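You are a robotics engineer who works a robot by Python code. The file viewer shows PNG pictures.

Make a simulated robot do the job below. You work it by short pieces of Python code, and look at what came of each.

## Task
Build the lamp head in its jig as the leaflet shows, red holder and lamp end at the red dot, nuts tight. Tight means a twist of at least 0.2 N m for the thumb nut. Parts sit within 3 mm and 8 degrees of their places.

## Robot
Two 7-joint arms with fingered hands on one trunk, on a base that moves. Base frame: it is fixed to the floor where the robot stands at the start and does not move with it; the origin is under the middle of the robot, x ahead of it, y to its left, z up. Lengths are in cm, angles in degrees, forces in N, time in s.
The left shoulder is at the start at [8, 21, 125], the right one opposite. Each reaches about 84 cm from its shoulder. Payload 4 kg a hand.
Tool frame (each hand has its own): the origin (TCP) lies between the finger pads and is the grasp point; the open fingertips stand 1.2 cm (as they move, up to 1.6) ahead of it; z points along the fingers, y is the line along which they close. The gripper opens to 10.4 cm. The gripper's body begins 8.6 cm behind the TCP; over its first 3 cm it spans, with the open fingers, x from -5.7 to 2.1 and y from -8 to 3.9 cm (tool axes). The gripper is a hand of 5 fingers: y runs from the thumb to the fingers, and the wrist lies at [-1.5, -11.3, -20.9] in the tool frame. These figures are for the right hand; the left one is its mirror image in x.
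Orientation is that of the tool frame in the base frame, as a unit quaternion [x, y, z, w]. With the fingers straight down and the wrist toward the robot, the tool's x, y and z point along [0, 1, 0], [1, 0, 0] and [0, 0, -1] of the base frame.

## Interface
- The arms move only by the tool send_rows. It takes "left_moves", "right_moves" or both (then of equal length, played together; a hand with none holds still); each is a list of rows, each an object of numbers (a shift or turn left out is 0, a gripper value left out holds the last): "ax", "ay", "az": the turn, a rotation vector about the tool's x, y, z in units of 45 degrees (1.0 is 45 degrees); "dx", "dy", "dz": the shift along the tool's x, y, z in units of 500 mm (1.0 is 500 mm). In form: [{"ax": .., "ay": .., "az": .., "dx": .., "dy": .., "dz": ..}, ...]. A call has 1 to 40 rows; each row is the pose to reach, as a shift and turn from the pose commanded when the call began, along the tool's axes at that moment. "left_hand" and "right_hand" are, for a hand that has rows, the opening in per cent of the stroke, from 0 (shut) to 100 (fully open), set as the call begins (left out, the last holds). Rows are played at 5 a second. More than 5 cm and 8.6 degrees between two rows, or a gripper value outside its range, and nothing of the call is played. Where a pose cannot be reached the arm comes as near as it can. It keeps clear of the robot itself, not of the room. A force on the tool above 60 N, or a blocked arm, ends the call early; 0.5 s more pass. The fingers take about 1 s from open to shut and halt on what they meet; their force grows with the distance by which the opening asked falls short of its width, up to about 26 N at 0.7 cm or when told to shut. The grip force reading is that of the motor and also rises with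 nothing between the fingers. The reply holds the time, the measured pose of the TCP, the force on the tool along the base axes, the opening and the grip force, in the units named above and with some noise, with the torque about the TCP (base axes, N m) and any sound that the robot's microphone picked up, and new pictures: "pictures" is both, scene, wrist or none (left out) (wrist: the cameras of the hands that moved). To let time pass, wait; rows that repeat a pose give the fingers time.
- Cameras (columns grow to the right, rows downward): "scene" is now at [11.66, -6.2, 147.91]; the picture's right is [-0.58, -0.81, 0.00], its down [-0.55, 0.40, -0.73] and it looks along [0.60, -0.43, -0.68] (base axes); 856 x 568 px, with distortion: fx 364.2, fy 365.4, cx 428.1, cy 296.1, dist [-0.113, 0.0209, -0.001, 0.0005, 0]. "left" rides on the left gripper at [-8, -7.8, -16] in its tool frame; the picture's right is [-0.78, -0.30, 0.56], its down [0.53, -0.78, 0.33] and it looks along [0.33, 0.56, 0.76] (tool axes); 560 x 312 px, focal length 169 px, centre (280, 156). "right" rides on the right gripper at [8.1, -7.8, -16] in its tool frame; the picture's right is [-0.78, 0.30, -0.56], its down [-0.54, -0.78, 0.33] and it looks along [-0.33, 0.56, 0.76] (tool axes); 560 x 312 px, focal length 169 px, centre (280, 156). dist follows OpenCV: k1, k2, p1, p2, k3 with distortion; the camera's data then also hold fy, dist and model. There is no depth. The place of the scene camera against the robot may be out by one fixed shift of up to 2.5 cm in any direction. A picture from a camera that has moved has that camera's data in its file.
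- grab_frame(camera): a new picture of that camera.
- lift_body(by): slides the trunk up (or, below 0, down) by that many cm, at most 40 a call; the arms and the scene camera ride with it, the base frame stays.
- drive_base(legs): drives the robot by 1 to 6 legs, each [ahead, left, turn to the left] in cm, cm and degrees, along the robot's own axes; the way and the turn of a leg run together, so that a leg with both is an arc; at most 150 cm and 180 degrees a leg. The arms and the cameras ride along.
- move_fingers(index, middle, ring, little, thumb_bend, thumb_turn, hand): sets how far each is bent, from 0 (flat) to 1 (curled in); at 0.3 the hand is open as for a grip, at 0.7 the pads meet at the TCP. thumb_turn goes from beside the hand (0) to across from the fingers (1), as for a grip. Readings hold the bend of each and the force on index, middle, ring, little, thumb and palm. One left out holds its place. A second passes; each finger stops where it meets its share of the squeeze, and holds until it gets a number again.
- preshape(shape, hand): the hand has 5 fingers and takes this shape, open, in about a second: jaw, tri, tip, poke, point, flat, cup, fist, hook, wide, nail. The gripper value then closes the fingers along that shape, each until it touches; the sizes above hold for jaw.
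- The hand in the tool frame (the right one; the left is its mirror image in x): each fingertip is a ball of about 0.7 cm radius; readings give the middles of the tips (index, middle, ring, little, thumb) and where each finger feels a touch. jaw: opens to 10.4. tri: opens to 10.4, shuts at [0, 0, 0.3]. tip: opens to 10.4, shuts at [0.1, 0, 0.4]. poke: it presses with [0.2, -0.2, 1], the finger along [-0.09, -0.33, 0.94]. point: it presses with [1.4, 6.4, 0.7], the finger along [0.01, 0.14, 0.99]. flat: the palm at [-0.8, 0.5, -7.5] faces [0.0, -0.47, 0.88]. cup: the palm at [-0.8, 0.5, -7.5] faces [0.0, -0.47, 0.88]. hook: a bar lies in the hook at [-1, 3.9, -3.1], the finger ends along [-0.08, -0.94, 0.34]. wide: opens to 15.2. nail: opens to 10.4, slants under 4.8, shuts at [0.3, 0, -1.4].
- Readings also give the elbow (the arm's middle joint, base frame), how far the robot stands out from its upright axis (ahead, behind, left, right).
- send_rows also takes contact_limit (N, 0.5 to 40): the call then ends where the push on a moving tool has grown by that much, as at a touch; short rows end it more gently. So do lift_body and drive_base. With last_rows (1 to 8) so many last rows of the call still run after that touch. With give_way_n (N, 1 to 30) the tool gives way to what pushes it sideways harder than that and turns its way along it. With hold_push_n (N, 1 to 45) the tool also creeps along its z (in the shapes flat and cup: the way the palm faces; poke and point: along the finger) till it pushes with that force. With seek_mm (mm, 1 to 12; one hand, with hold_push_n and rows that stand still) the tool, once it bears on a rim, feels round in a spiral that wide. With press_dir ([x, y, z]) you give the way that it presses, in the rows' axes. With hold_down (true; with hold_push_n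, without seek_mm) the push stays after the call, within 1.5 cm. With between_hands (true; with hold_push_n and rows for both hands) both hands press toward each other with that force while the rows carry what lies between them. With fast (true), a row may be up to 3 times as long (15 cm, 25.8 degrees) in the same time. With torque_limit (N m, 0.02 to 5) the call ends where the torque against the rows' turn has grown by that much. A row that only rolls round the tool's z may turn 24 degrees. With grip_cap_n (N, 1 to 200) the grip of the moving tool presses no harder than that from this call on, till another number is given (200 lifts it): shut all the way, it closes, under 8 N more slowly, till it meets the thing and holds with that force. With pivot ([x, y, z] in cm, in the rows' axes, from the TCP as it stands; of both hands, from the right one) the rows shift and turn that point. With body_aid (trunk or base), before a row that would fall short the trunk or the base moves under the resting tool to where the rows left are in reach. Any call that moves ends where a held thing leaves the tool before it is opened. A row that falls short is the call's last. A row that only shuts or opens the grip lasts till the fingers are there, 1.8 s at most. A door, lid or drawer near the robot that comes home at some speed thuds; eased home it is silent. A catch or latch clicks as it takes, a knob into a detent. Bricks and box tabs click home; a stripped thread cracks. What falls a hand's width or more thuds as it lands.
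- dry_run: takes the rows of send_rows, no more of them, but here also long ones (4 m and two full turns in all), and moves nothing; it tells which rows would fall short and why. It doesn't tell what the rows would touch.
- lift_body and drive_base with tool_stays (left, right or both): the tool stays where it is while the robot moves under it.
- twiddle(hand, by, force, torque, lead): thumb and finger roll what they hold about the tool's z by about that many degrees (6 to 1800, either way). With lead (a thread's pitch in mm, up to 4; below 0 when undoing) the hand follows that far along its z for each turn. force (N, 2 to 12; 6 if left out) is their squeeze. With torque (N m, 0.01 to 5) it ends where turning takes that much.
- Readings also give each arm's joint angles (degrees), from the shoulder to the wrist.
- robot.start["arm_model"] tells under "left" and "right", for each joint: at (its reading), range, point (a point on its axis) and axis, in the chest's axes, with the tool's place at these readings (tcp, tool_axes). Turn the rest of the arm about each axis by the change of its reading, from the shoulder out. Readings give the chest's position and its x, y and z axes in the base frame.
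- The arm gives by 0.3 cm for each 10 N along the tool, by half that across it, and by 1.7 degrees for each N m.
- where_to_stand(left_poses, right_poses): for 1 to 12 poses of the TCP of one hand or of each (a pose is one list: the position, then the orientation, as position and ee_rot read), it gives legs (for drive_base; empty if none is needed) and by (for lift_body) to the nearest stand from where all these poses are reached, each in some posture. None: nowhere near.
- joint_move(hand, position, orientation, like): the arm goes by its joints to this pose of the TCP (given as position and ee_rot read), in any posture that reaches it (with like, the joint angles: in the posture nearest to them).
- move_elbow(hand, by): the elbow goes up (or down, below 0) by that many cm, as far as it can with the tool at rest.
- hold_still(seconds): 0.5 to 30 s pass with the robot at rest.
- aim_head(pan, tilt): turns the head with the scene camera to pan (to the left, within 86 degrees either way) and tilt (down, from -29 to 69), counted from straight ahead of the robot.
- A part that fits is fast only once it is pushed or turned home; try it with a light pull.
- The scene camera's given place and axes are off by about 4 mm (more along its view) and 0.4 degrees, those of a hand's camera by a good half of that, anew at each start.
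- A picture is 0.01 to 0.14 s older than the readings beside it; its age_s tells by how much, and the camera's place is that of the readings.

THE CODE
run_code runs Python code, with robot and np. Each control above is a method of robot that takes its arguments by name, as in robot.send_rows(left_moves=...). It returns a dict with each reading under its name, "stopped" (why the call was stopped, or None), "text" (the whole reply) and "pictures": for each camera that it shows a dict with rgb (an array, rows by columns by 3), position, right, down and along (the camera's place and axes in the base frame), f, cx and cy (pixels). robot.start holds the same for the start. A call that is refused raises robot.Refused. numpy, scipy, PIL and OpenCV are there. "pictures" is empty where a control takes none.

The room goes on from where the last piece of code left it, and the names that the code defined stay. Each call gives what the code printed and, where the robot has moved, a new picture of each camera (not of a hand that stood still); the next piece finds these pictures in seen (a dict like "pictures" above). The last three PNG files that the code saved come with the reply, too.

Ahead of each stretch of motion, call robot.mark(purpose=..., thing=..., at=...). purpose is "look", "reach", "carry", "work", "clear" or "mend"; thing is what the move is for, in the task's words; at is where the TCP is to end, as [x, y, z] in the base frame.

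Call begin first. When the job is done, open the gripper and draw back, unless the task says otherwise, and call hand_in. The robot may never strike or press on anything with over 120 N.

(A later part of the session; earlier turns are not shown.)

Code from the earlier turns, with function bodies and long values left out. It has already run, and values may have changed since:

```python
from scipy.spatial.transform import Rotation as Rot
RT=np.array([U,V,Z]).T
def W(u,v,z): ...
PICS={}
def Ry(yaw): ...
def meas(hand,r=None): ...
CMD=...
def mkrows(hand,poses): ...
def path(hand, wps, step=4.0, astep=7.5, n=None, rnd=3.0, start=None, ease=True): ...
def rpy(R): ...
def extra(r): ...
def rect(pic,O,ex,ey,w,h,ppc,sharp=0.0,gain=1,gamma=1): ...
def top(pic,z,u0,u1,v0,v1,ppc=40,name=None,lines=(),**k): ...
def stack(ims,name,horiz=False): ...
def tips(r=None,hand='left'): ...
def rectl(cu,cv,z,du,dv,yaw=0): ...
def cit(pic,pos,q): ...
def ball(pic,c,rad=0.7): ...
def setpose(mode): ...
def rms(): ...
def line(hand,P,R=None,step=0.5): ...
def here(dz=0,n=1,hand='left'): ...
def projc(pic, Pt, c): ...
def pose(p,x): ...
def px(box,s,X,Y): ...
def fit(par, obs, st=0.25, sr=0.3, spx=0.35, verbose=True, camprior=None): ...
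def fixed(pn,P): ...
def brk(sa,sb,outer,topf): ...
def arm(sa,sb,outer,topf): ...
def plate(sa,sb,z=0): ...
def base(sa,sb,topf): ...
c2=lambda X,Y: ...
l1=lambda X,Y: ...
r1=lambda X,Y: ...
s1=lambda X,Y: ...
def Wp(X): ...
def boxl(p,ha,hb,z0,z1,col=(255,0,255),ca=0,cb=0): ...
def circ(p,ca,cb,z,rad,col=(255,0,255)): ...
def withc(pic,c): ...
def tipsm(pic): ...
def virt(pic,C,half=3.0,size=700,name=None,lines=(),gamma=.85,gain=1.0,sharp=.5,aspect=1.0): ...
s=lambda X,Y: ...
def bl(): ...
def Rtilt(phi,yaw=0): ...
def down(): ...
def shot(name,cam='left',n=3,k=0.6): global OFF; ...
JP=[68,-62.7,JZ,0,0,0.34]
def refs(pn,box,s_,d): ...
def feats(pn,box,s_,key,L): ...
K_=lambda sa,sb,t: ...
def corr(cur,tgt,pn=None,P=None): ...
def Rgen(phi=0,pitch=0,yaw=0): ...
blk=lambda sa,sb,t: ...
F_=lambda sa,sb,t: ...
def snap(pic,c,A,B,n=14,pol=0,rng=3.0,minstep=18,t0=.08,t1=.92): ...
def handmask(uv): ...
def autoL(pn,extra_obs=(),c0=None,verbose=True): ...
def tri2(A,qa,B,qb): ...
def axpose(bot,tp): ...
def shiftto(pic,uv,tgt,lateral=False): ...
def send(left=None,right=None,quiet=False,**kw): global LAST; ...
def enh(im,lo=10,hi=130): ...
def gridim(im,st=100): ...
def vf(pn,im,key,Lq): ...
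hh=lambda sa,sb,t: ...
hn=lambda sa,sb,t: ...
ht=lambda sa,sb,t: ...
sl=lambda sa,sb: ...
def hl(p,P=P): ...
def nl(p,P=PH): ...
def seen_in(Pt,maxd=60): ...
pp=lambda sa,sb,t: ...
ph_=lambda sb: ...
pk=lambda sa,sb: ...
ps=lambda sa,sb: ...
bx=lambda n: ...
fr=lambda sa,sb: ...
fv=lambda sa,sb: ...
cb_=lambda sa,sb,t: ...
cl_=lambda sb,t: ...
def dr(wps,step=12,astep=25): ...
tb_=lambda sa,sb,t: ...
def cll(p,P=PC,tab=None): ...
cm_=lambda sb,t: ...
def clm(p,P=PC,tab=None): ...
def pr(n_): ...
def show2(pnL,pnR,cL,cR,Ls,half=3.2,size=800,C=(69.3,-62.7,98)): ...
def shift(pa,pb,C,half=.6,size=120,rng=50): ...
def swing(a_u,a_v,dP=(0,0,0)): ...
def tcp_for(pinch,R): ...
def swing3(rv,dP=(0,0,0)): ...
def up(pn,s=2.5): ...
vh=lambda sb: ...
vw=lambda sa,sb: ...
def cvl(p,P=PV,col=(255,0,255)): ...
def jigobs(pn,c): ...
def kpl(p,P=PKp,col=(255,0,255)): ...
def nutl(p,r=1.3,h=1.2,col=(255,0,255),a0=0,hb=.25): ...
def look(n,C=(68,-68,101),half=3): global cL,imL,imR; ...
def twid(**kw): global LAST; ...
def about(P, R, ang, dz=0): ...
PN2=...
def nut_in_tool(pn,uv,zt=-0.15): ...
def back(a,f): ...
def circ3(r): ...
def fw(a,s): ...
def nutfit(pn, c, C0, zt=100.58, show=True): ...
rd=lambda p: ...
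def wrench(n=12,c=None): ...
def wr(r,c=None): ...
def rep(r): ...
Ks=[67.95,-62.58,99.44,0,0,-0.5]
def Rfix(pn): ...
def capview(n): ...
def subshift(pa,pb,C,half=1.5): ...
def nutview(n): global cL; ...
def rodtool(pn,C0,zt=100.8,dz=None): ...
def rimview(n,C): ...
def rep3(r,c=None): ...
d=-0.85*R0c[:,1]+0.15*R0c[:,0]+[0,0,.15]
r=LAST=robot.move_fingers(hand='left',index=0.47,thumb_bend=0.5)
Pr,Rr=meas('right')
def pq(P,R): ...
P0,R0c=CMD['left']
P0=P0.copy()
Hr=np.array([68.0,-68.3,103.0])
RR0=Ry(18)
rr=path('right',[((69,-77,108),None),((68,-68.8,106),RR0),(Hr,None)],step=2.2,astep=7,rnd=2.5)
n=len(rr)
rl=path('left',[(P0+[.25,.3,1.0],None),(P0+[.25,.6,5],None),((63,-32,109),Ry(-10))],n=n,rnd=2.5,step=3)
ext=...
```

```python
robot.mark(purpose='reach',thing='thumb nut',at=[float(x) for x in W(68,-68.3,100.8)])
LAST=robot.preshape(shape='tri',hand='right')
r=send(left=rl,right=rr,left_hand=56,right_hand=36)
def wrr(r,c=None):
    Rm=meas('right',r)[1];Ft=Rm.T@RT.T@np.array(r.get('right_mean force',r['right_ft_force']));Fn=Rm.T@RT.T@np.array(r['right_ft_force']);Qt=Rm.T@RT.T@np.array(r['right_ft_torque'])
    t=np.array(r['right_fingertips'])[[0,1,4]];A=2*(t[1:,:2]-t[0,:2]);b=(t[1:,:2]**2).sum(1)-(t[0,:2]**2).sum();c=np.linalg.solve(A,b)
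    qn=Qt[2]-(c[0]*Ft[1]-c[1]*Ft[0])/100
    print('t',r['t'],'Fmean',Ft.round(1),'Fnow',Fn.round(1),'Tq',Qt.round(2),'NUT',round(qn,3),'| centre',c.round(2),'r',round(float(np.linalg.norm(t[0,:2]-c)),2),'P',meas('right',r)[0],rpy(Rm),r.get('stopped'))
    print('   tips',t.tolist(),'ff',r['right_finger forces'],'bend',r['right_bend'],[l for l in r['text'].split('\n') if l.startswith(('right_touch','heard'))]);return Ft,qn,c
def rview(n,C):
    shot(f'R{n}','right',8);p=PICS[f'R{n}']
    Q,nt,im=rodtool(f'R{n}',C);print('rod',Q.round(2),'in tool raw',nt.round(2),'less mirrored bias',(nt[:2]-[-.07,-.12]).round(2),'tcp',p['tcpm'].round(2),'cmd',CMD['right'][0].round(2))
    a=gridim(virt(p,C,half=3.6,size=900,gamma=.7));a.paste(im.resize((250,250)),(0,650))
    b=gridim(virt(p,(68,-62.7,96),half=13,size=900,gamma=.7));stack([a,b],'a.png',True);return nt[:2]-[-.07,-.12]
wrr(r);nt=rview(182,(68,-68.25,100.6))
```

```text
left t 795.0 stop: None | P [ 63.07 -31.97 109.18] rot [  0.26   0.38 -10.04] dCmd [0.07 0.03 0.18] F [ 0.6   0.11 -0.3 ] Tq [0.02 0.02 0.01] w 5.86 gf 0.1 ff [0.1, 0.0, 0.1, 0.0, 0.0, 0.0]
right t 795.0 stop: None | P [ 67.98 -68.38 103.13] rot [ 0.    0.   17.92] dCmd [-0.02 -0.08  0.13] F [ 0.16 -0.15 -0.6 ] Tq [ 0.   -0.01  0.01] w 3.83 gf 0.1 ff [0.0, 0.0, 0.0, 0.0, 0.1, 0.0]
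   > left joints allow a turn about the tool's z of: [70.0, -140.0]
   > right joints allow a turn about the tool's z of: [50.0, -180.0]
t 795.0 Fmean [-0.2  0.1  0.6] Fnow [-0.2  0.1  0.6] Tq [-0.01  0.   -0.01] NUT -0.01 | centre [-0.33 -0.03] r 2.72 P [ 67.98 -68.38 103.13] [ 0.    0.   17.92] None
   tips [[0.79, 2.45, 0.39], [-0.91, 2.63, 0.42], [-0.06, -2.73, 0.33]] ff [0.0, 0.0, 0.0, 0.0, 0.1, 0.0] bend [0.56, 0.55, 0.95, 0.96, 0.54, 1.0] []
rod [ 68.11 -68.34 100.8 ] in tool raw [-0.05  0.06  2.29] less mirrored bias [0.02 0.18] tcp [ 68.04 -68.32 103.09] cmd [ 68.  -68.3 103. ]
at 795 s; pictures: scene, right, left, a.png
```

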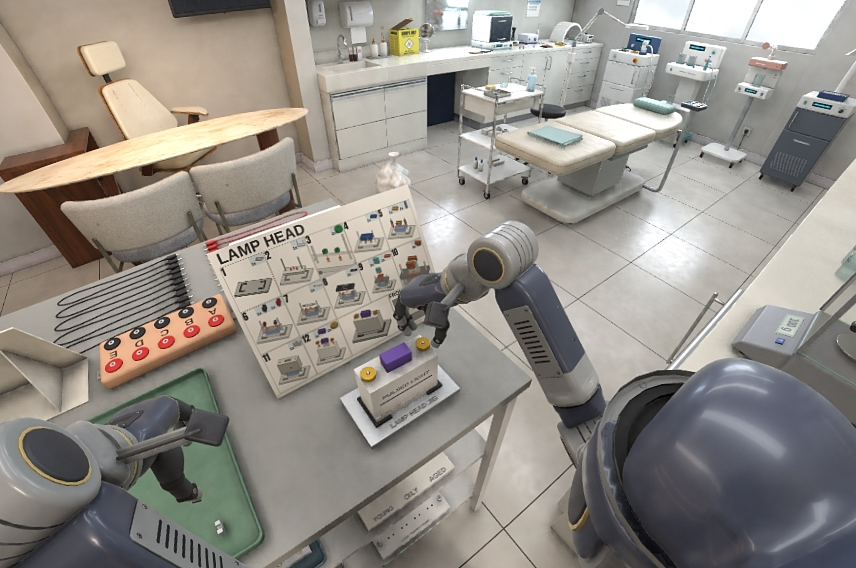

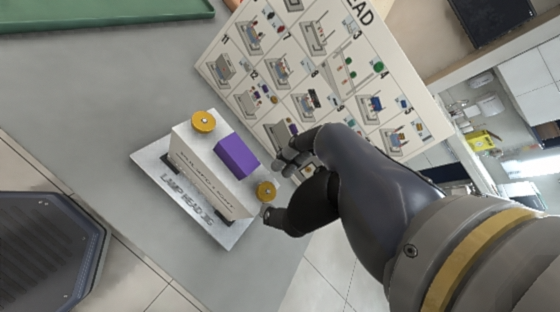

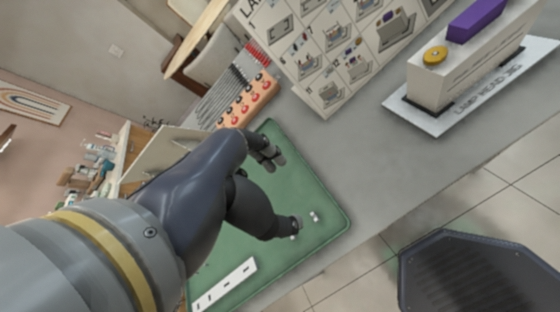

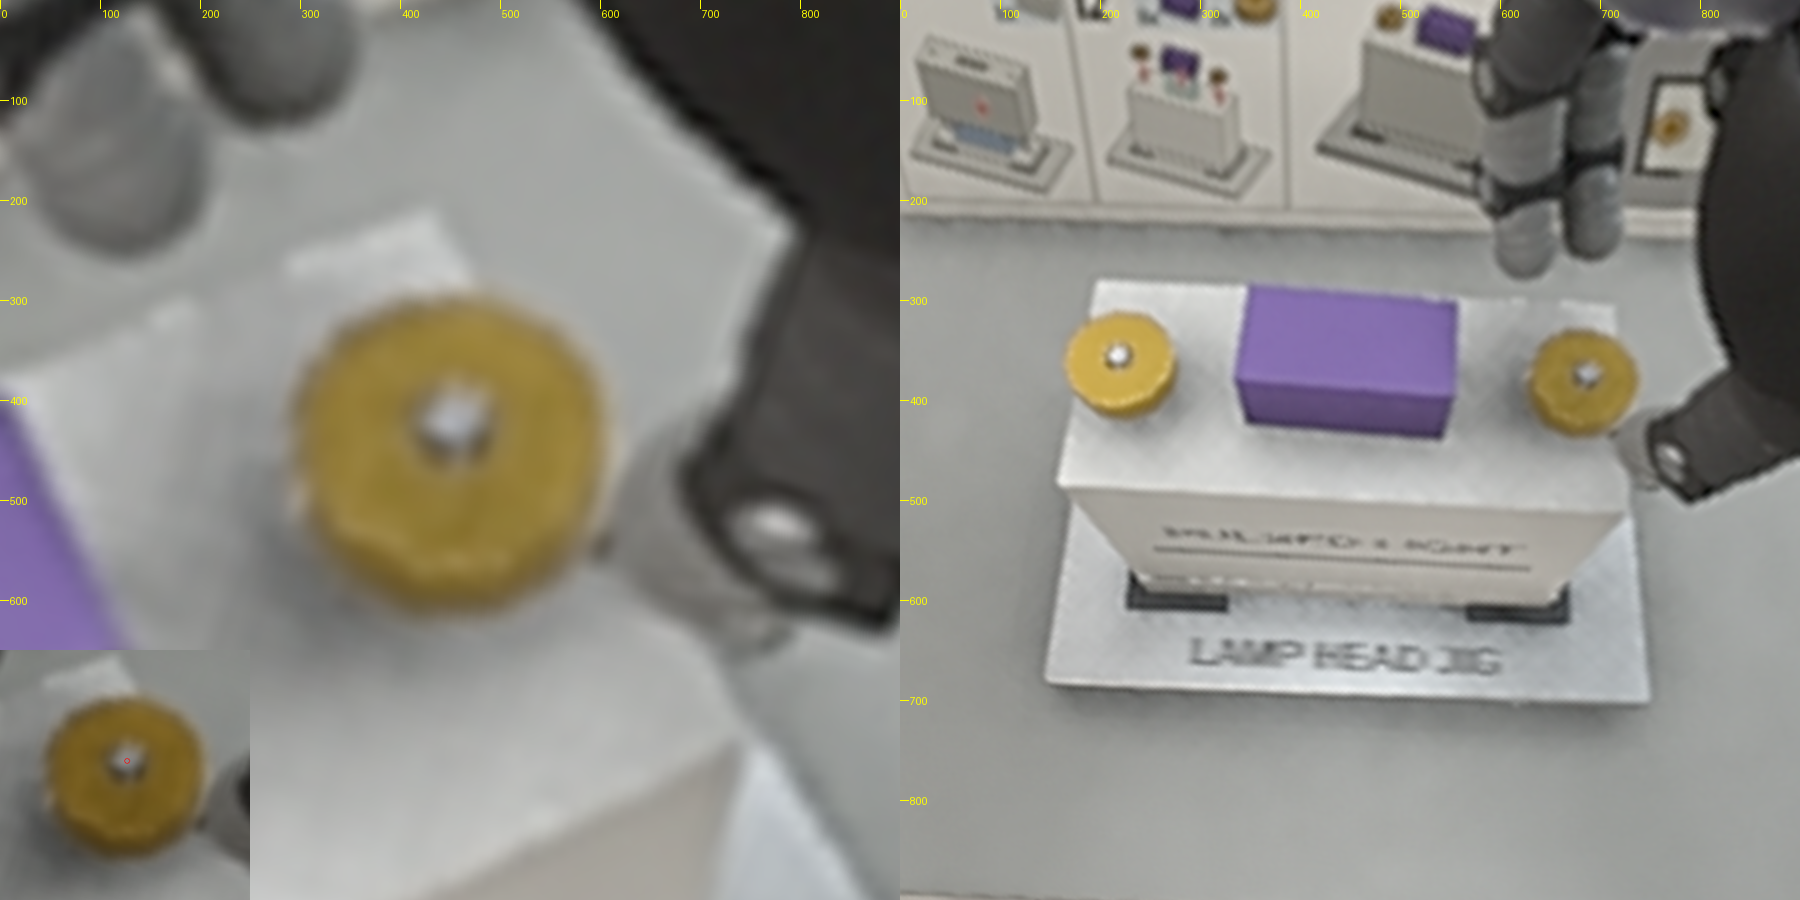

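```python
def regR(pn,verbose=True):
    pic=PICS[pn];c=np.zeros(6);a,b,h=PN2['vd']
    C4=[pose(JP,x) for x in([6,10,0],[6,-10,0],[-6,-10,0],[-6,10,0])]
    V0=np.array(PN2['V']);K0=np.array(Ks,float);ka,kb,kh=PN2['kd']
    EV=[([-a,b,h],[-a,-b,h]),([a,b,h],[a,3.2,h]),([-a,b,h],[-1.6,b,h]),([1.6,b,h],[a,b,h]),([-a,b,h],[-a,b,1.5]),([-a,-b,h],[-a,-b,1.5])]
    EK=[([ka,kb,kh],[ka,-kb,kh]),([-ka,kb,kh],[ka,kb,kh]),([-ka,-kb,kh],[ka,-kb,kh]),([-ka,kb,kh],[-ka,-kb,kh]),([-ka,kb,0],[-ka,-kb,0])]
    P={'V':V0,'K':K0}
    for rng in(2.5,1.5):
        o=[]
        for A,B in((C4[2],C4[3]),(C4[3],C4[3]*.55+C4[0]*.45),(C4[1]*.45+C4[2]*.55,C4[2])):
            q=snap(pic,c,A,B,rng=rng)
            if len(q)>=3: o.append((pn,(lambda P,A=A,B=B:(A,B)),q))
        for key,E in(('V',EV),('K',EK)):
            for A,B in E:
                q=snap(pic,c,pose(P[key],A),pose(P[key],B),n=8,rng=rng,minstep=10)
                if len(q)>=3: o.append((pn,(lambda P,A=A,B=B,key=key:(pose(P[key],A),pose(P[key],B))),q))
        P=fit({'V':(V0,[.1,.1,.04,.3,.3,.7]),'K':(K0,[.3,.3,.1,2,2,3])},o,verbose=verbose and rng<2,spx=.4,camprior={pn:(np.zeros(6),np.array([.25,.25,.25,.25,.25,.25]))});c=P['@'+pn]
    return P
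PR=regR('R182');p=withc(PICS['R182'],PR['@R182'])
gridim(virt(p,(68,-62.7,96),half=12,size=1400,gamma=.7,lines=cvl(PR['V'],PN2,(0,255,255))+kpl(PR['K'],PN2)+nutl(np.array([68,-68.25,99.35,0,0,0]),h=1.27)+nutl(np.array([68.03,-57.27,99.35,0,0,0]),h=1.27))).save('a.png')
```

```text
V [ 68.09 -62.56  91.1    0.11  -0.17  -1.19] +- [0.03 0.04 0.04 0.24 0.23 0.2 ]
K [ 68.03 -62.59  99.61   1.25  -0.11  -2.46] +- [0.05 0.07 0.07 1.37 0.58 0.71]
@R182 [ 0.14  0.02 -0.27  0.05  0.27  0.03] +- [0.1  0.11 0.04 0.19 0.2  0.12]
res [('R182', 0.1), ('R182', 0.1), ('R182', 0.2), ('R182', 0.1), ('R182', 0.1), ('R182', 0.0), ('R182', 0.2), ('R182', 0.5), ('R182', 0.2), ('R182', 0.2), ('R182', 0.1), ('R182', 0.1), ('R182', 0.1), ('R182', 0.1)]
at 795 s; pictures: a.png
```

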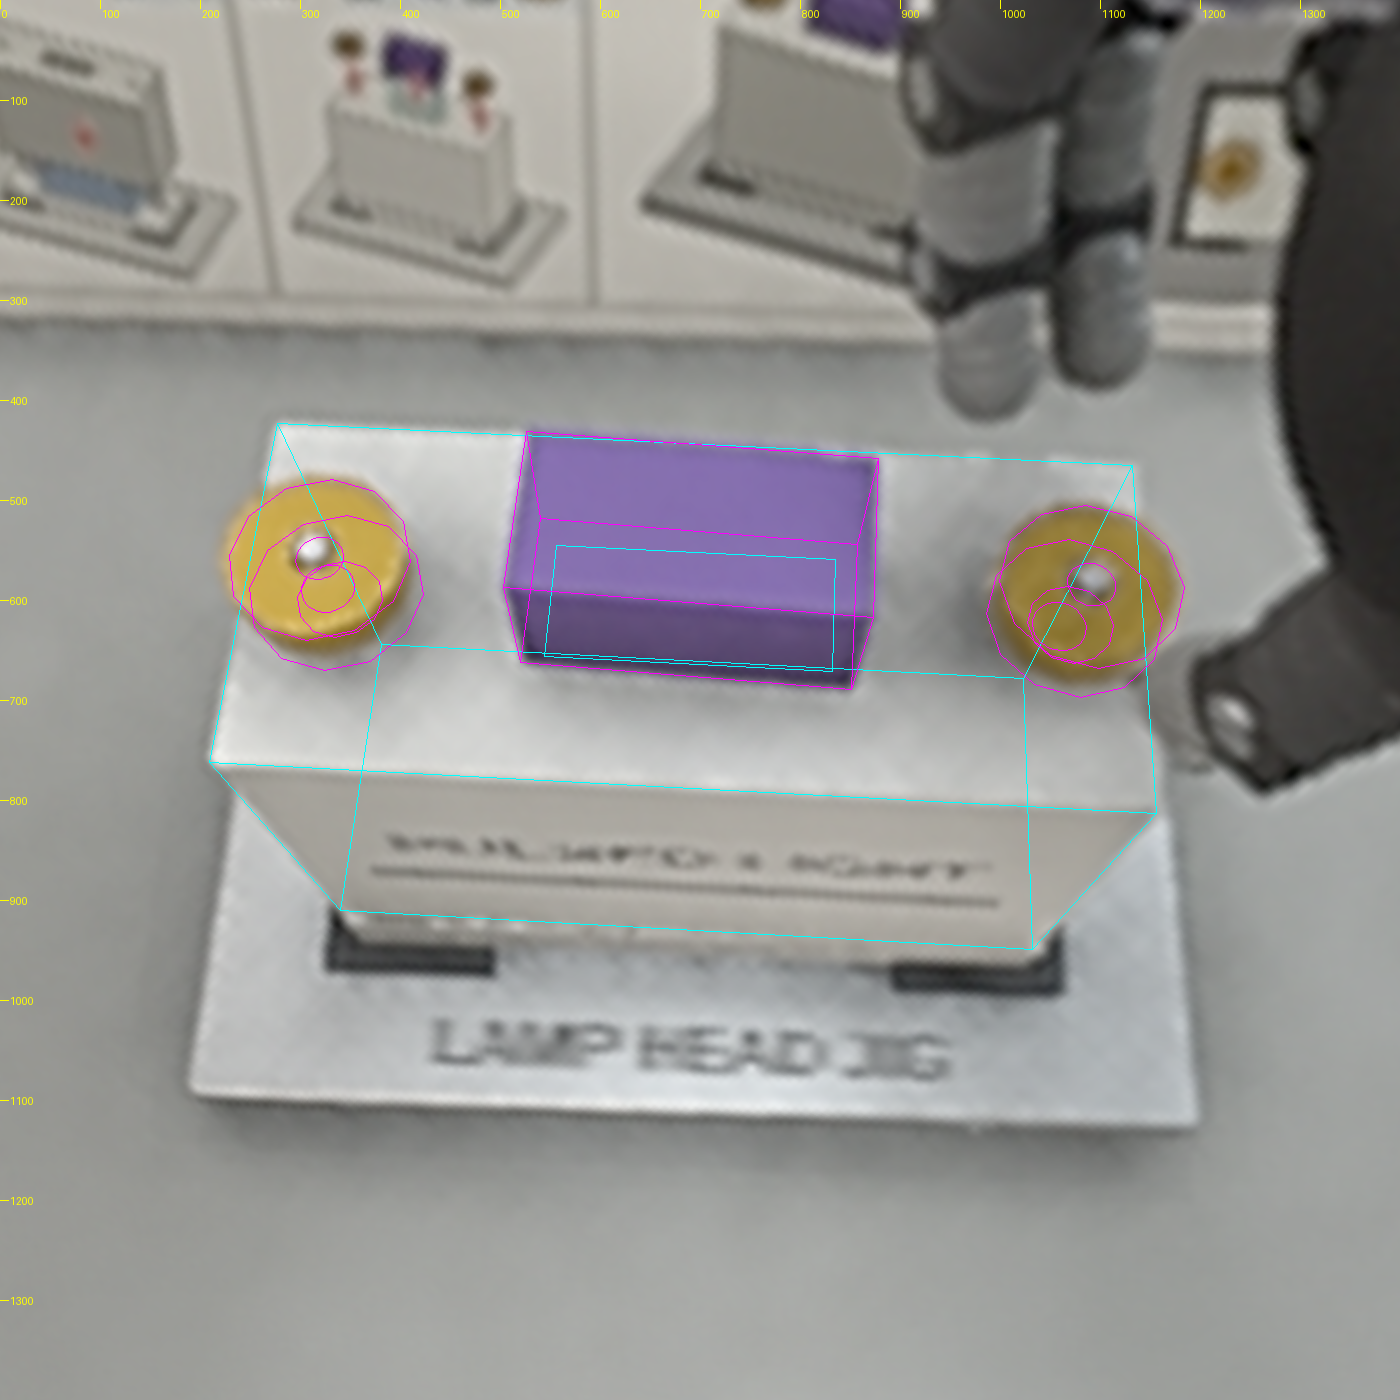

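```python
P0,R0c=CMD['right'];P0=P0.copy();Pn=P0+0.06*R0c[:,0]+0.08*R0c[:,1]
rows=[(np.r_[Pn[:2],z],R0c) for z in(102.6,102.1,101.65,101.35,101.15,101.0,100.87,100.75,100.63,100.52)]
r=send(right=rows,contact_limit=2.0,quiet=True);wrr(r);print(CMD['right'][0])
nt=rview(183,(68,-68.25,100.6))
```

```text
t 798.5 Fmean [-0.4  0.  -1. ] Fnow [-0.4  0.  -1. ] Tq [-0.04  0.02  0.01] NUT 0.01 | centre [-0.33 -0.03] r 2.72 P [ 67.8  -68.12 100.67] [ 0.    0.   18.08] stopped in row 10 (right hand): the force on the tool changed by as much as was asked; the commanded pose now lies on the row's line, as far along as the tool got
   tips [[0.79, 2.45, 0.39], [-0.91, 2.63, 0.42], [-0.06, -2.73, 0.33]] ff [0.0, 0.6, 0.1, 0.0, 0.0, 0.0] bend [0.56, 0.56, 0.95, 0.96, 0.54, 1.0] ['right_touch: [-, [-1.31, 2.38, 1.21], -, -, -]']
[ 68.06 -68.22 100.67]
rod [ 67.98 -68.28 100.8 ] in tool raw [-0.2   0.   -0.14] less mirrored bias [-0.13  0.12] tcp [ 67.92 -68.09 100.66] cmd [ 68.06 -68.22 100.67]
at 798 s; pictures: scene, right, a.png
```

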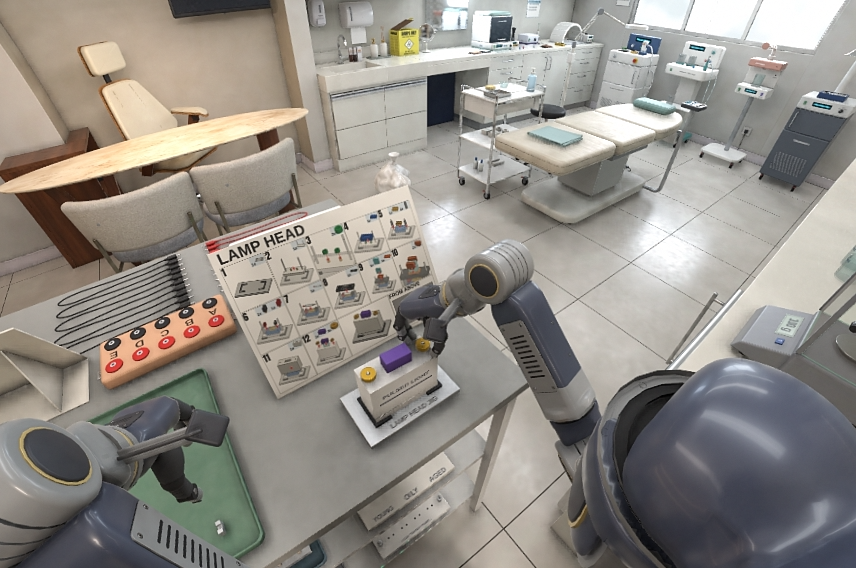

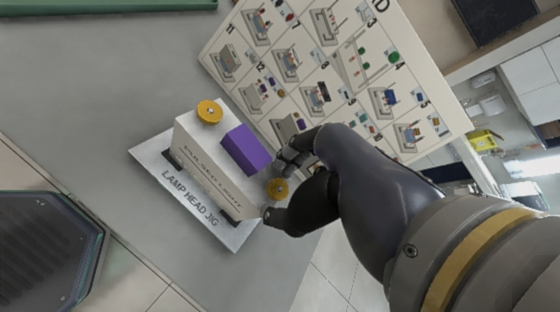

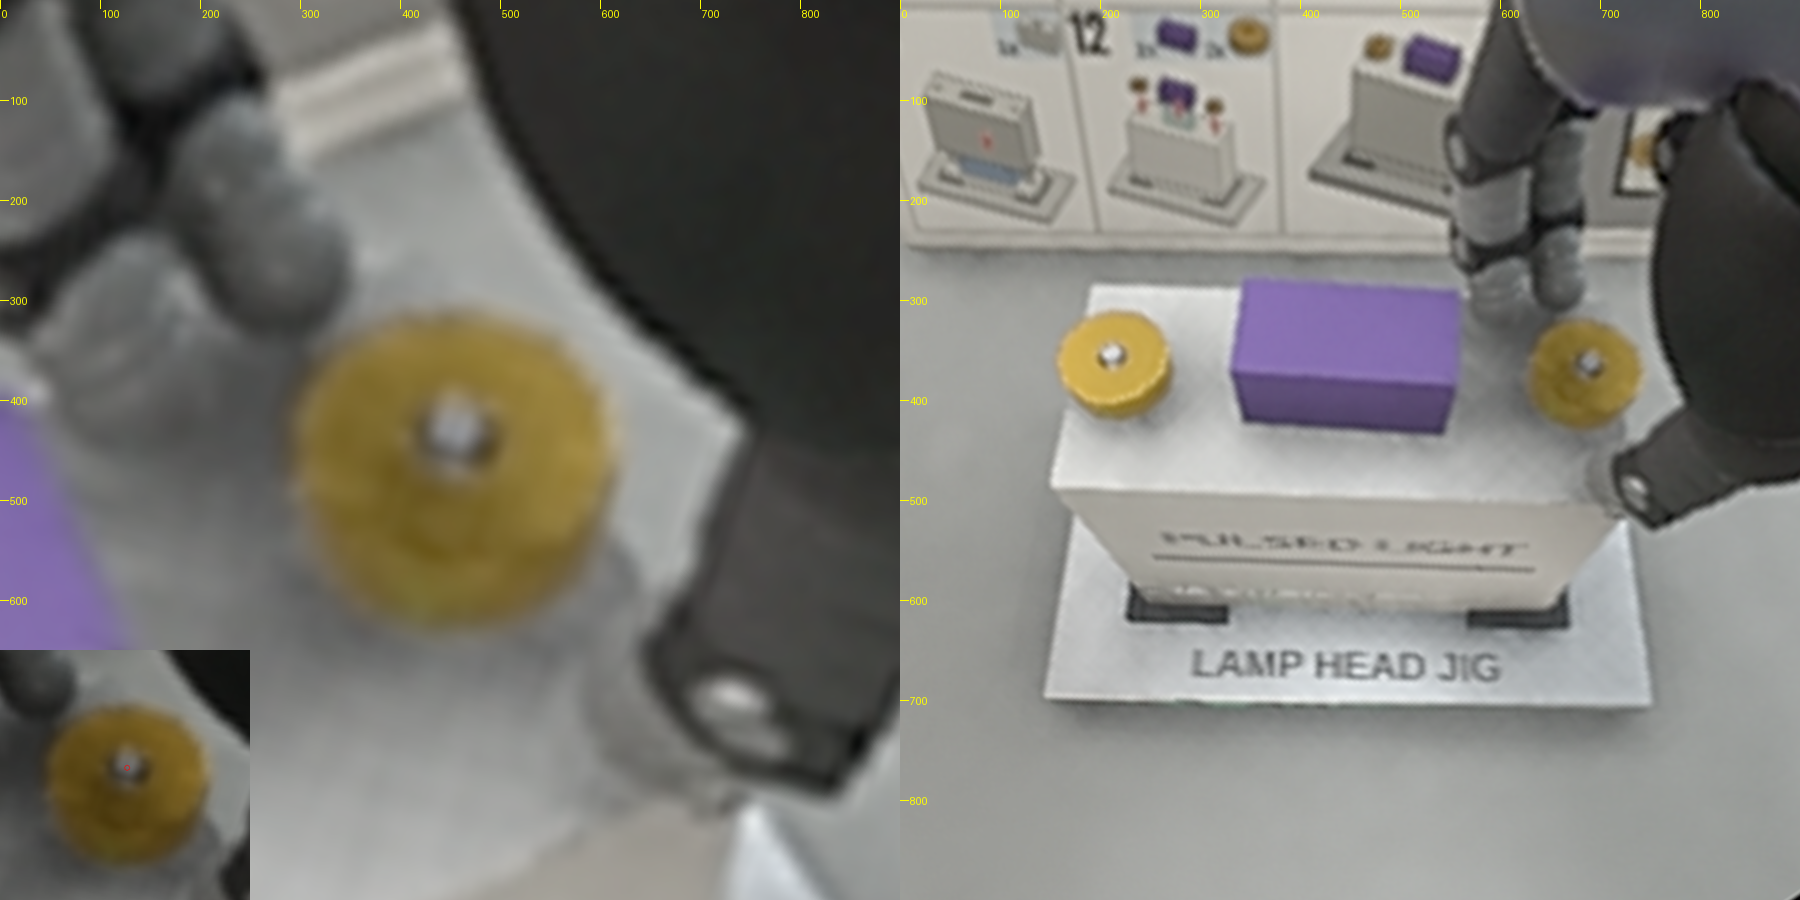

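```python
P0,R0c=CMD['right'];Pn=P0-0.05*R0c[:,0]+[0,0,.15]
robot.mark(purpose='work',thing='thumb nut',at=[float(x) for x in W(*Pn)])
r=send(right=[(Pn,R0c)]*5,right_hand=0,grip_cap_n=7,quiet=True);wrr(r)
nt=rview(184,(68,-68.25,100.6))
```

```text
t 799.9 Fmean [-0.1  0.7 -0.4] Fnow [-0.2  1.1 -0.5] Tq [-0.03  0.04 -0.03] NUT -0.028 | centre [-0.24 -0.04] r 1.82 P [ 68.09 -68.28 100.88] [ 0.    0.   17.92] None
   tips [[0.9, 1.38, 0.34], [-0.88, 1.66, 0.39], [0.02, -1.84, 0.28]] ff [0.9, 0.9, 0.0, 0.0, 1.0, 0.0] bend [0.64, 0.62, 0.95, 0.96, 0.61, 1.0] ['right_touch: [[0.54, 0.81, 0.39], [-0.6, 1.04, 0.3], -, -, [-0.25, -1.23, 0.33]]']
rod [ 68.05 -68.38 100.8 ] in tool raw [-0.18 -0.04  0.04] less mirrored bias [-0.11  0.08] tcp [ 68.03 -68.2  100.84] cmd [ 68.07 -68.27 100.82]
at 800 s; pictures: scene, right, a.png
```

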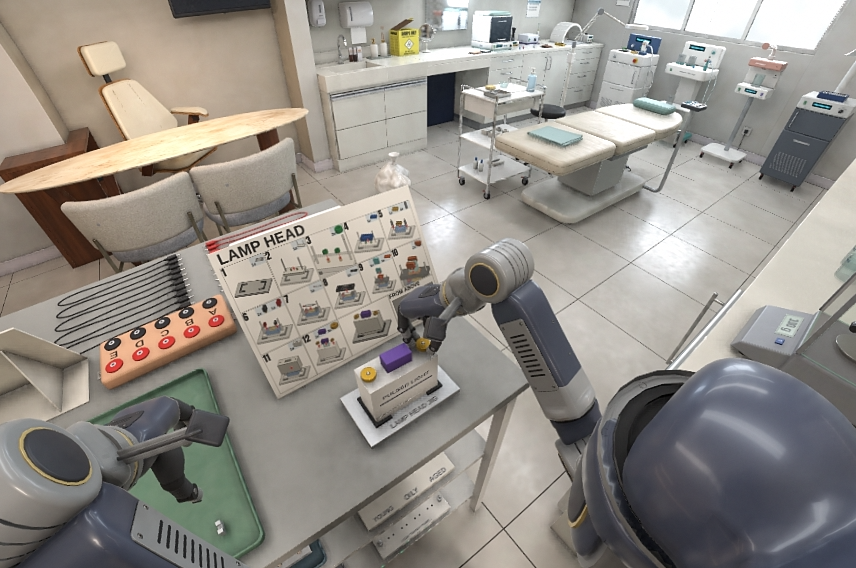

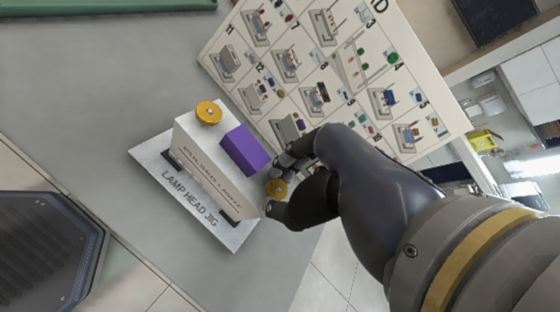

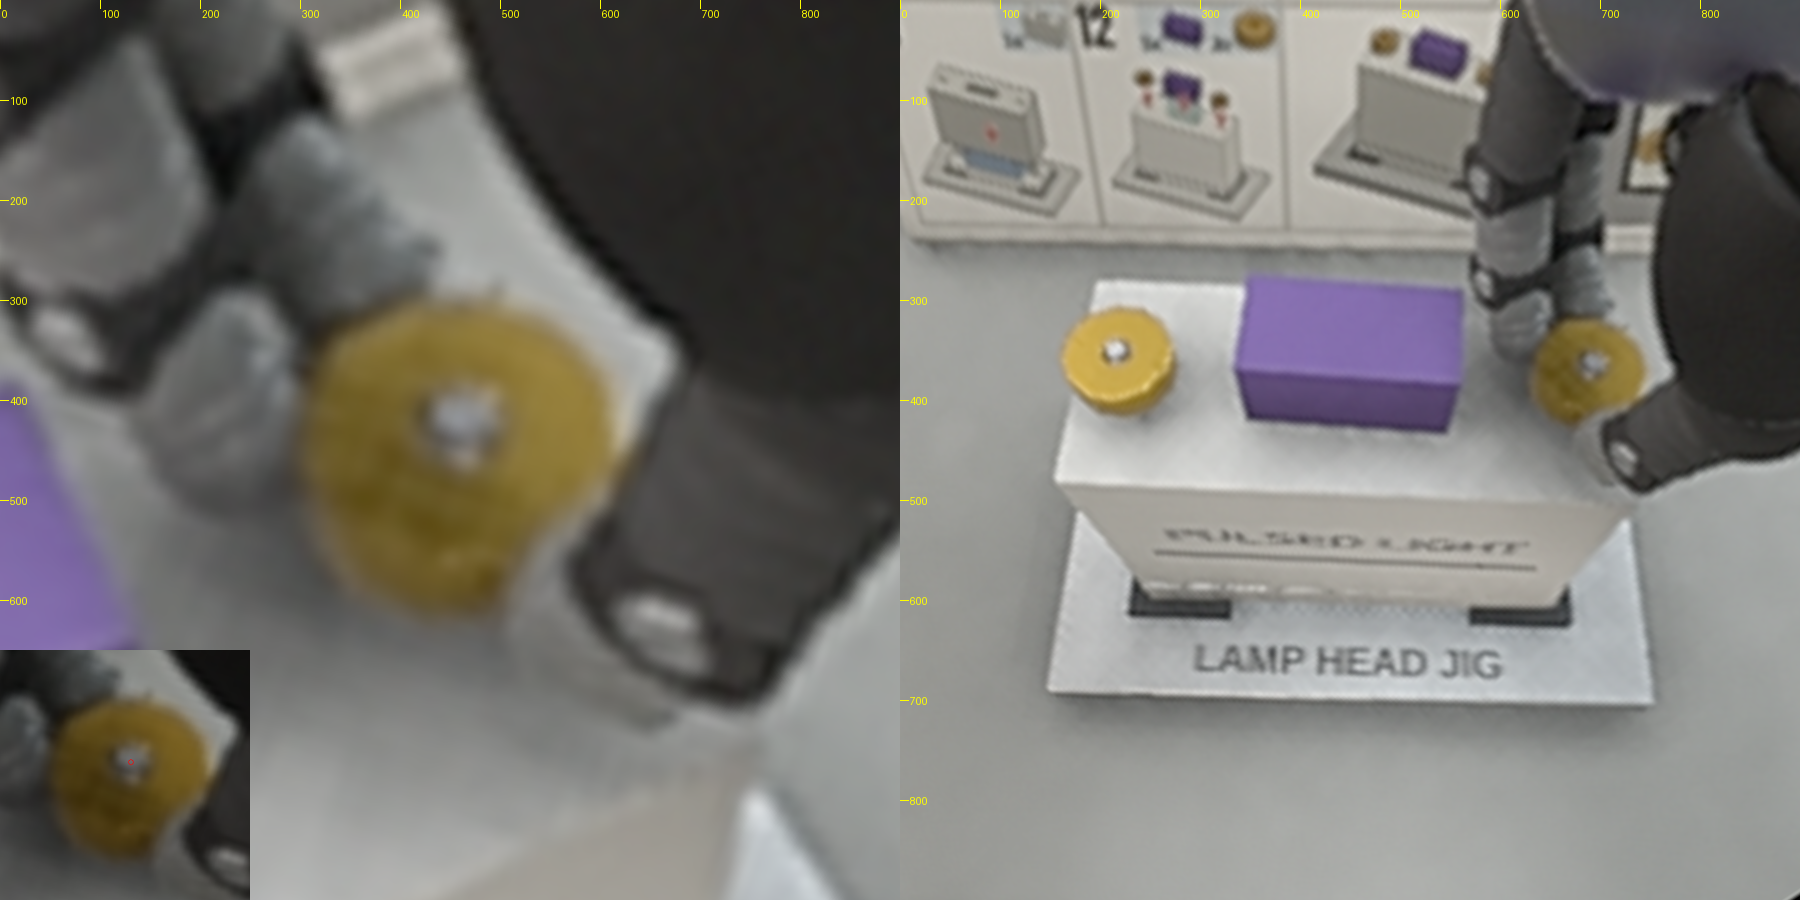

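```python
P0,R0c=CMD['right'];Pn=P0-0.17*R0c[:,0]+0.03*R0c[:,1]+[0,0,-.03]
r=send(right=[(P0,R0c),(Pn,R0c)],right_hand=27,quiet=True)
r=send(right=[(Pn,R0c)]*4,right_hand=0,grip_cap_n=24,quiet=True);Ft,q,c=wrr(r)
if abs(c[0])<0.25 and np.hypot(*Ft[:2])<2.5:
    r=LAST=robot.move_fingers(hand='right',thumb_turn=round(r['right_bend'][5]-0.04,3));wrr(r)
nt=rview(185,(68,-68.25,100.6))
```

```text
t 803.0 Fmean [ 0.2  0.7 -0.1] Fnow [1.1 1.2 0. ] Tq [-0.03 -0.02  0.01] NUT 0.011 | centre [-0.24 -0.13] r 1.71 P [ 68.05 -68.28 100.82] [ 0.    0.   18.08] None
   tips [[0.83, 1.2, 0.42], [-0.95, 1.42, 0.41], [0.07, -1.81, 0.27]] ff [7.0, 9.1, 0.0, 0.0, 15.1, 0.0] bend [0.66, 0.65, 0.99, 1.0, 0.62, 1.0] ['right_touch: [[0.74, 0.86, 0.42], [-0.84, 0.95, 0.38], -, -, [-0.09, -1.24, 0.29]]']
t 804.3 Fmean [ 2.8  3.1 -0.1] Fnow [6.4 4.5 0.4] Tq [-0.04 -0.04  0.01] NUT -0.009 | centre [-0.18 -0.87] r 1.75 P [ 68.1  -67.92 100.78] [ 0.03 -0.16 18.32] None
   tips [[0.81, 0.58, 0.2], [-1.03, 0.67, 0.2], [1.38, -0.07, -0.31]] ff [0.1, 4.1, 0.0, 0.0, 12.2, 0.0] bend [0.71, 0.71, 1.0, 1.0, 0.67, 0.95] ['right_touch: [-, [-0.79, 0.18, 0.2], -, -, [0.9, 0.02, -0.11]]']
code302:7: RuntimeWarning: invalid value encountered in scalar divide
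  yy,xx=np.mgrid[:400,:400];X,Y=(w*xx).sum()/w.sum(),(w*yy).sum()/w.sum()
rod [nan nan nan] in tool raw [nan nan nan] less mirrored bias [nan nan] tcp [ 68.18 -67.91 100.76] cmd [ 68.15 -68.42 100.79]
at 804 s; pictures: scene, right, a.png
```

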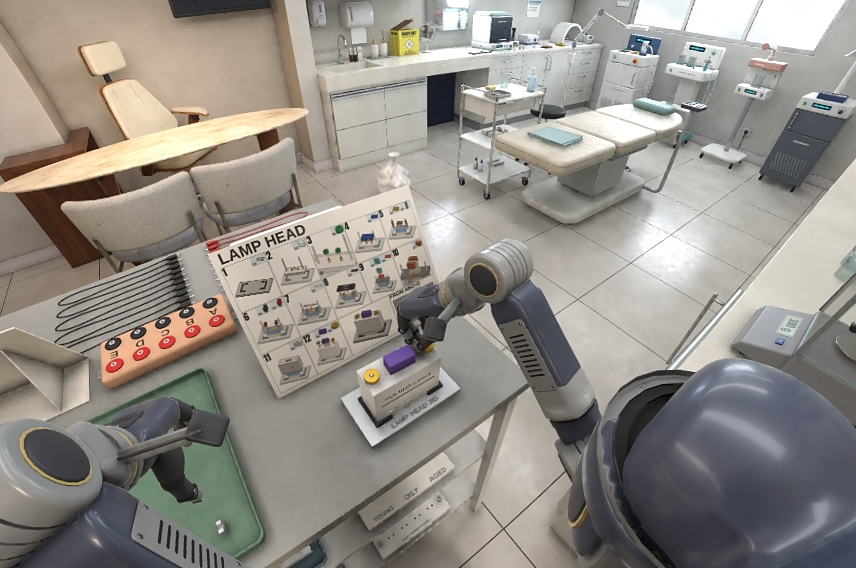

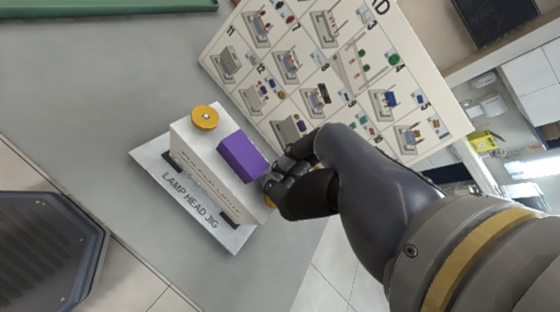

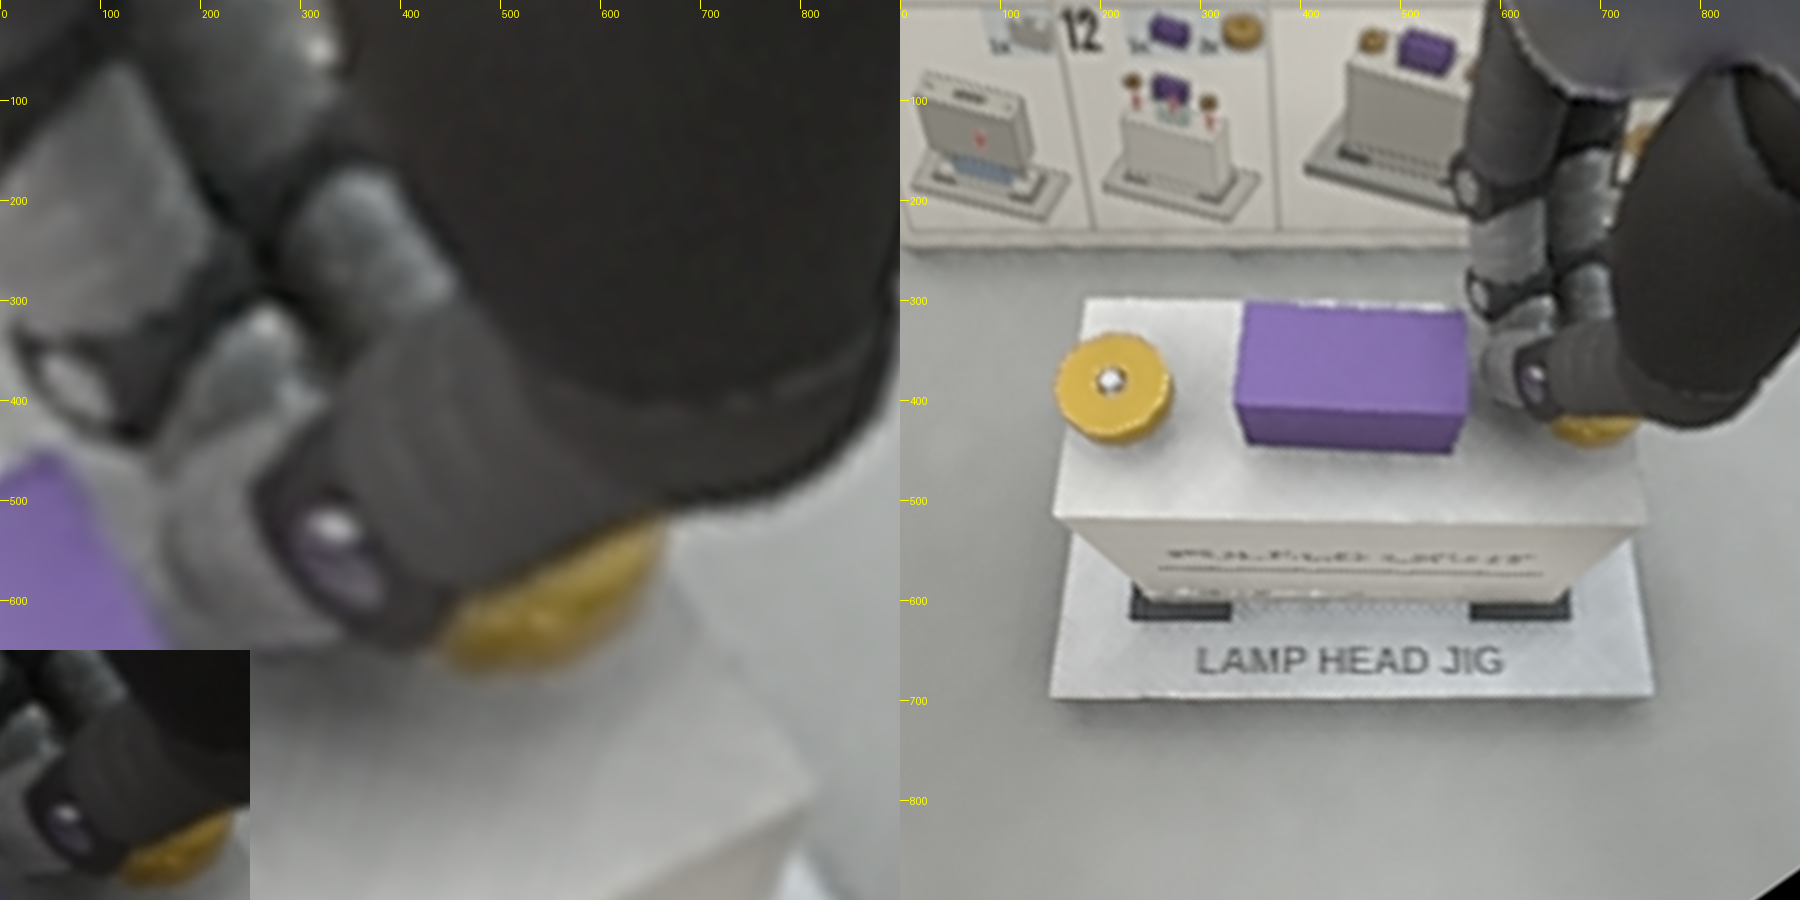

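```python
print(LAST['text'])
rview(186,(68.0,-68.25,100.1))
P=regR('R186');print(P)
shot('S186','scene',1)
```

```text
t: 804.3
left_position: [48.61, -51.25, 109.16]
left_ee_rot: [0.865, 0.502, -0.001, -0.004]
left_ft_force: [-0.9, -0.3, -0.2]
left_mean force: [0.05, -0.16, 0.02]
left_ft_torque: [0.03, 0.02, 0.02]
left_grip_width: 5.86
left_grip_force: 0.1
left_shape: tri
left_bend: [0.47, 0.48, 0.95, 0.97, 0.47, 1.0]
left_finger forces: [0.0, 0.0, 0.0, 0.0, 0.0, 0.0]
left_fingertips: [[-0.79, 3.55, 0.36], [0.97, 3.67, 0.44], [2.49, -0.62, -5.48], [3.63, -0.95, -6.16], [-0.02, -3.77, 0.28]]
left_joint angles: [-60.9, 48.1, 41.9, 125.7, -40.1, -115.4, -23.9]
left_elbow: [24.63, -49.23, 104.57]
right_position: [41.22, -86.9, 100.78]
right_ee_rot: [0.716, 0.699, 0.001, 0.001]
right_ft_force: [4.7, 6.3, -0.4]
right_mean force: [3.19, 2.76, 0.06]
right_ft_torque: [-0.04, -0.04, -0.01]
right_grip_width: 0.02
right_grip_force: 8.2
right_shape: fingers
right_bend: [0.71, 0.71, 1.0, 1.0, 0.67, 0.95]
right_finger forces: [0.1, 4.1, 0.0, 0.0, 12.2, 0.0]
right_fingertips: [[0.81, 0.58, 0.2], [-1.03, 0.67, 0.2], [-2.38, -0.57, -6.38], [-3.55, -0.66, -6.83], [1.38, -0.07, -0.31]]
right_touch: [-, [-0.79, 0.18, 0.2], -, -, [0.9, 0.02, -0.11]]
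right_joint angles: [61.3, 35.2, -47.4, 112.3, 43.0, -95.6, -10.1]
right_elbow: [8.61, -83.74, 100.55]
trunk travel left (down, up): [-63.3, 20.7]
robot x, y, heading: [7.88, -45.43, -20.5]
stands out: [51.2, 27.0, 30.1, 42.4]
chest position: [7.97, -45.16, 125.74]
chest axes: [[0.9379, -0.3469, -0.0024], [0.3469, 0.9379, -0.0002], [0.0023, -0.0006, 1.0]]
head pan, tilt: [-35.6, 42.7]
rod [nan nan nan] in tool raw [nan nan nan] less mirrored bias [nan nan] tcp [ 68.18 -67.91 100.76] cmd [ 68.15 -68.42 100.79]
V [ 67.98 -62.54  91.02  -0.08  -0.52   0.21] +- [0.04 0.04 0.04 0.26 0.35 0.31]
K [ 67.51 -62.63  99.45   1.04   0.69  -2.57] +- [0.06 0.07 0.09 1.41 1.48 0.87]
@R186 [ 0.14 -0.05 -0.16  0.09  0.32  0.19] +- [0.12 0.11 0.04 0.19 0.25 0.12]
res [('R186', 0.1), ('R186', 0.0), ('R186', 0.0), ('R186', 0.2), ('R186', 0.1), ('R186', 0.1), ('R186', 0.5), ('R186', 0.2), ('R186', 0.1), ('R186', 0.1)]
{'V': array([ 67.98, -62.54,  91.02,  -0.08,  -0.52,   0.21]), 'K': array([ 67.51, -62.63,  99.45,   1.04,   0.69,  -2.57]), '@R186': array([ 0.14, -0.05, -0.16,  0.09,  0.32,  0.19])}
at 804 s; pictures: a.png
```

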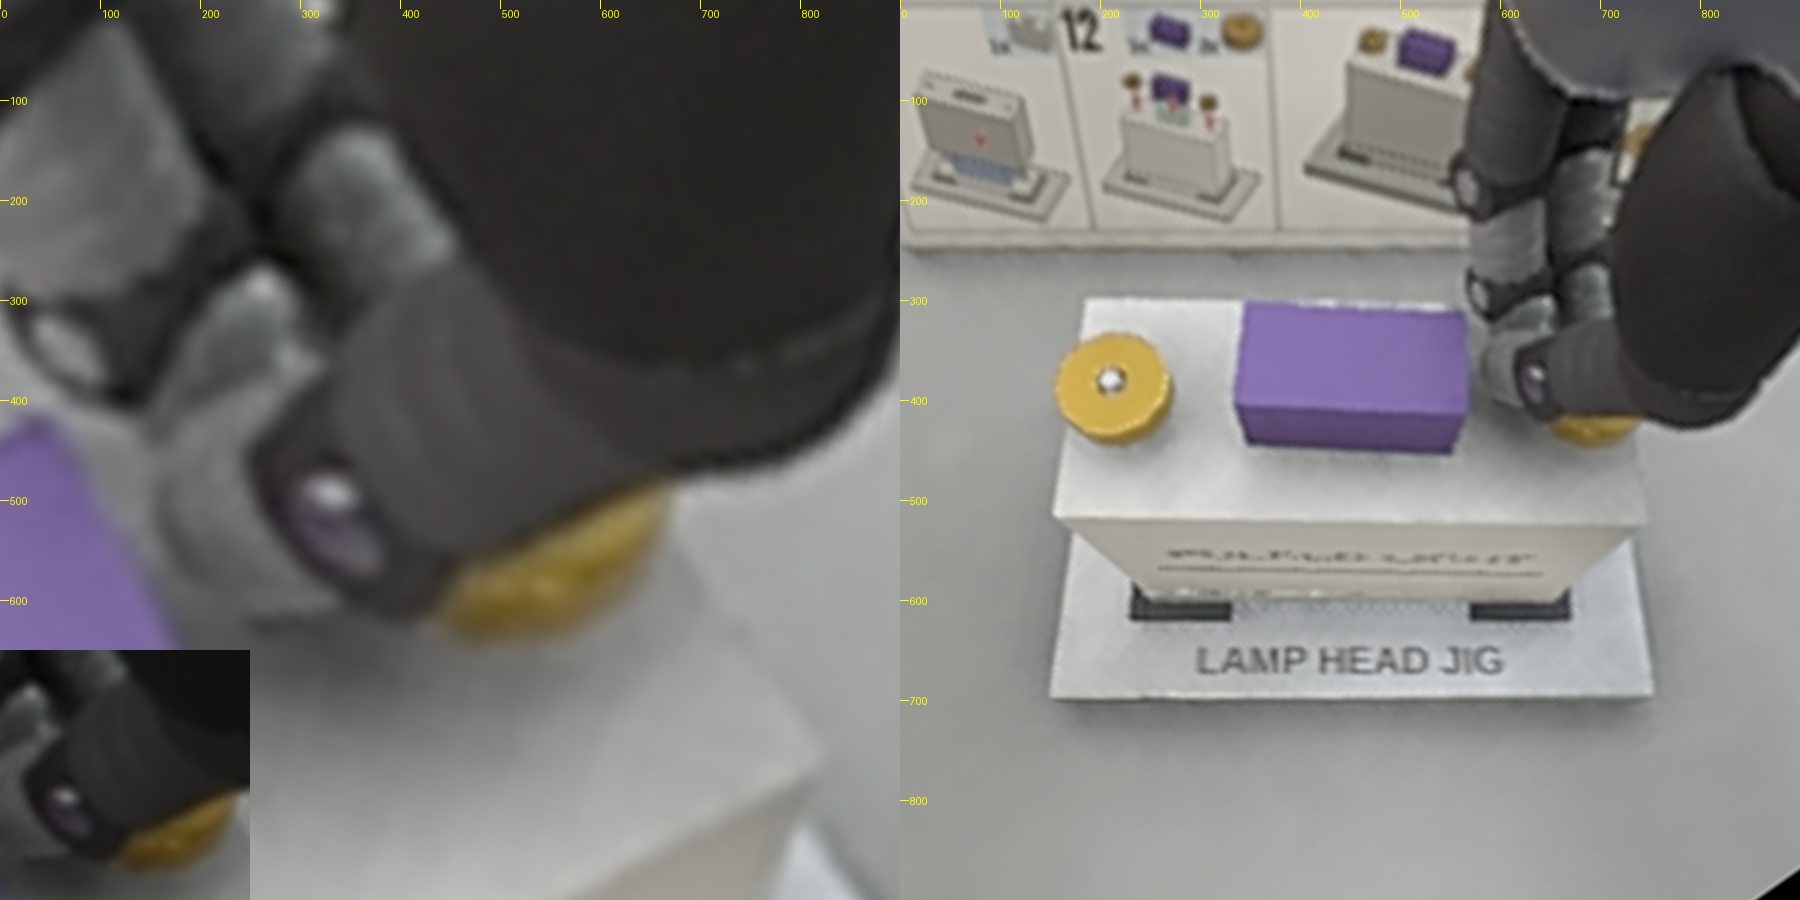

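```python
robot.mark(purpose='mend',thing='lamp head tipped in its jig',at=list(map(float,W(68.55,-68.0,101.7))))
R=CMD['right'][1]
r=send(right=[(np.array([68.35,-68.2,100.9]),R),(np.array([68.55,-68.0,101.1]),R),(np.array([68.58,-67.95,101.4]),R),(np.array([68.55,-68.0,101.7]),R)],quiet=True);wrr(r)
print(r['text'][-300:])
```

```text
t 805.4 Fmean [-1.4  2.6 -2.4] Fnow [-1.4  2.6 -2.4] Tq [-0.03 -0.02  0.01] NUT 0.016 | centre [-0.   -0.41] r 1.28 P [ 68.51 -67.86 100.98] [-0.2  -0.28 17.92] stopped in row 4 (right hand): the held thing left the tool; the commanded pose is now the measured one
   tips [[0.81, 0.58, 0.2], [-0.9, 0.5, 0.08], [1.21, 0.0, -0.3]] ff [0.0, 4.2, 0.0, 0.2, 0.1, 0.1] bend [0.71, 0.72, 1.0, 1.0, 0.67, 0.96] ['right_touch: [-, [-0.62, 0.11, 0.4], -, -, -]']

stands out: [51.6, 27.0, 30.0, 42.6]
chest position: [7.8, -45.31, 125.77]
chest axes: [[0.9377, -0.3473, -0.0023], [0.3473, 0.9377, 0.0009], [0.0018, -0.0017, 1.0]]
head pan, tilt: [-35.6, 42.7]
stopped in row 4 (right hand): the held thing left the tool; the commanded pose is now the measured one
at 805 s; pictures: scene, right
```

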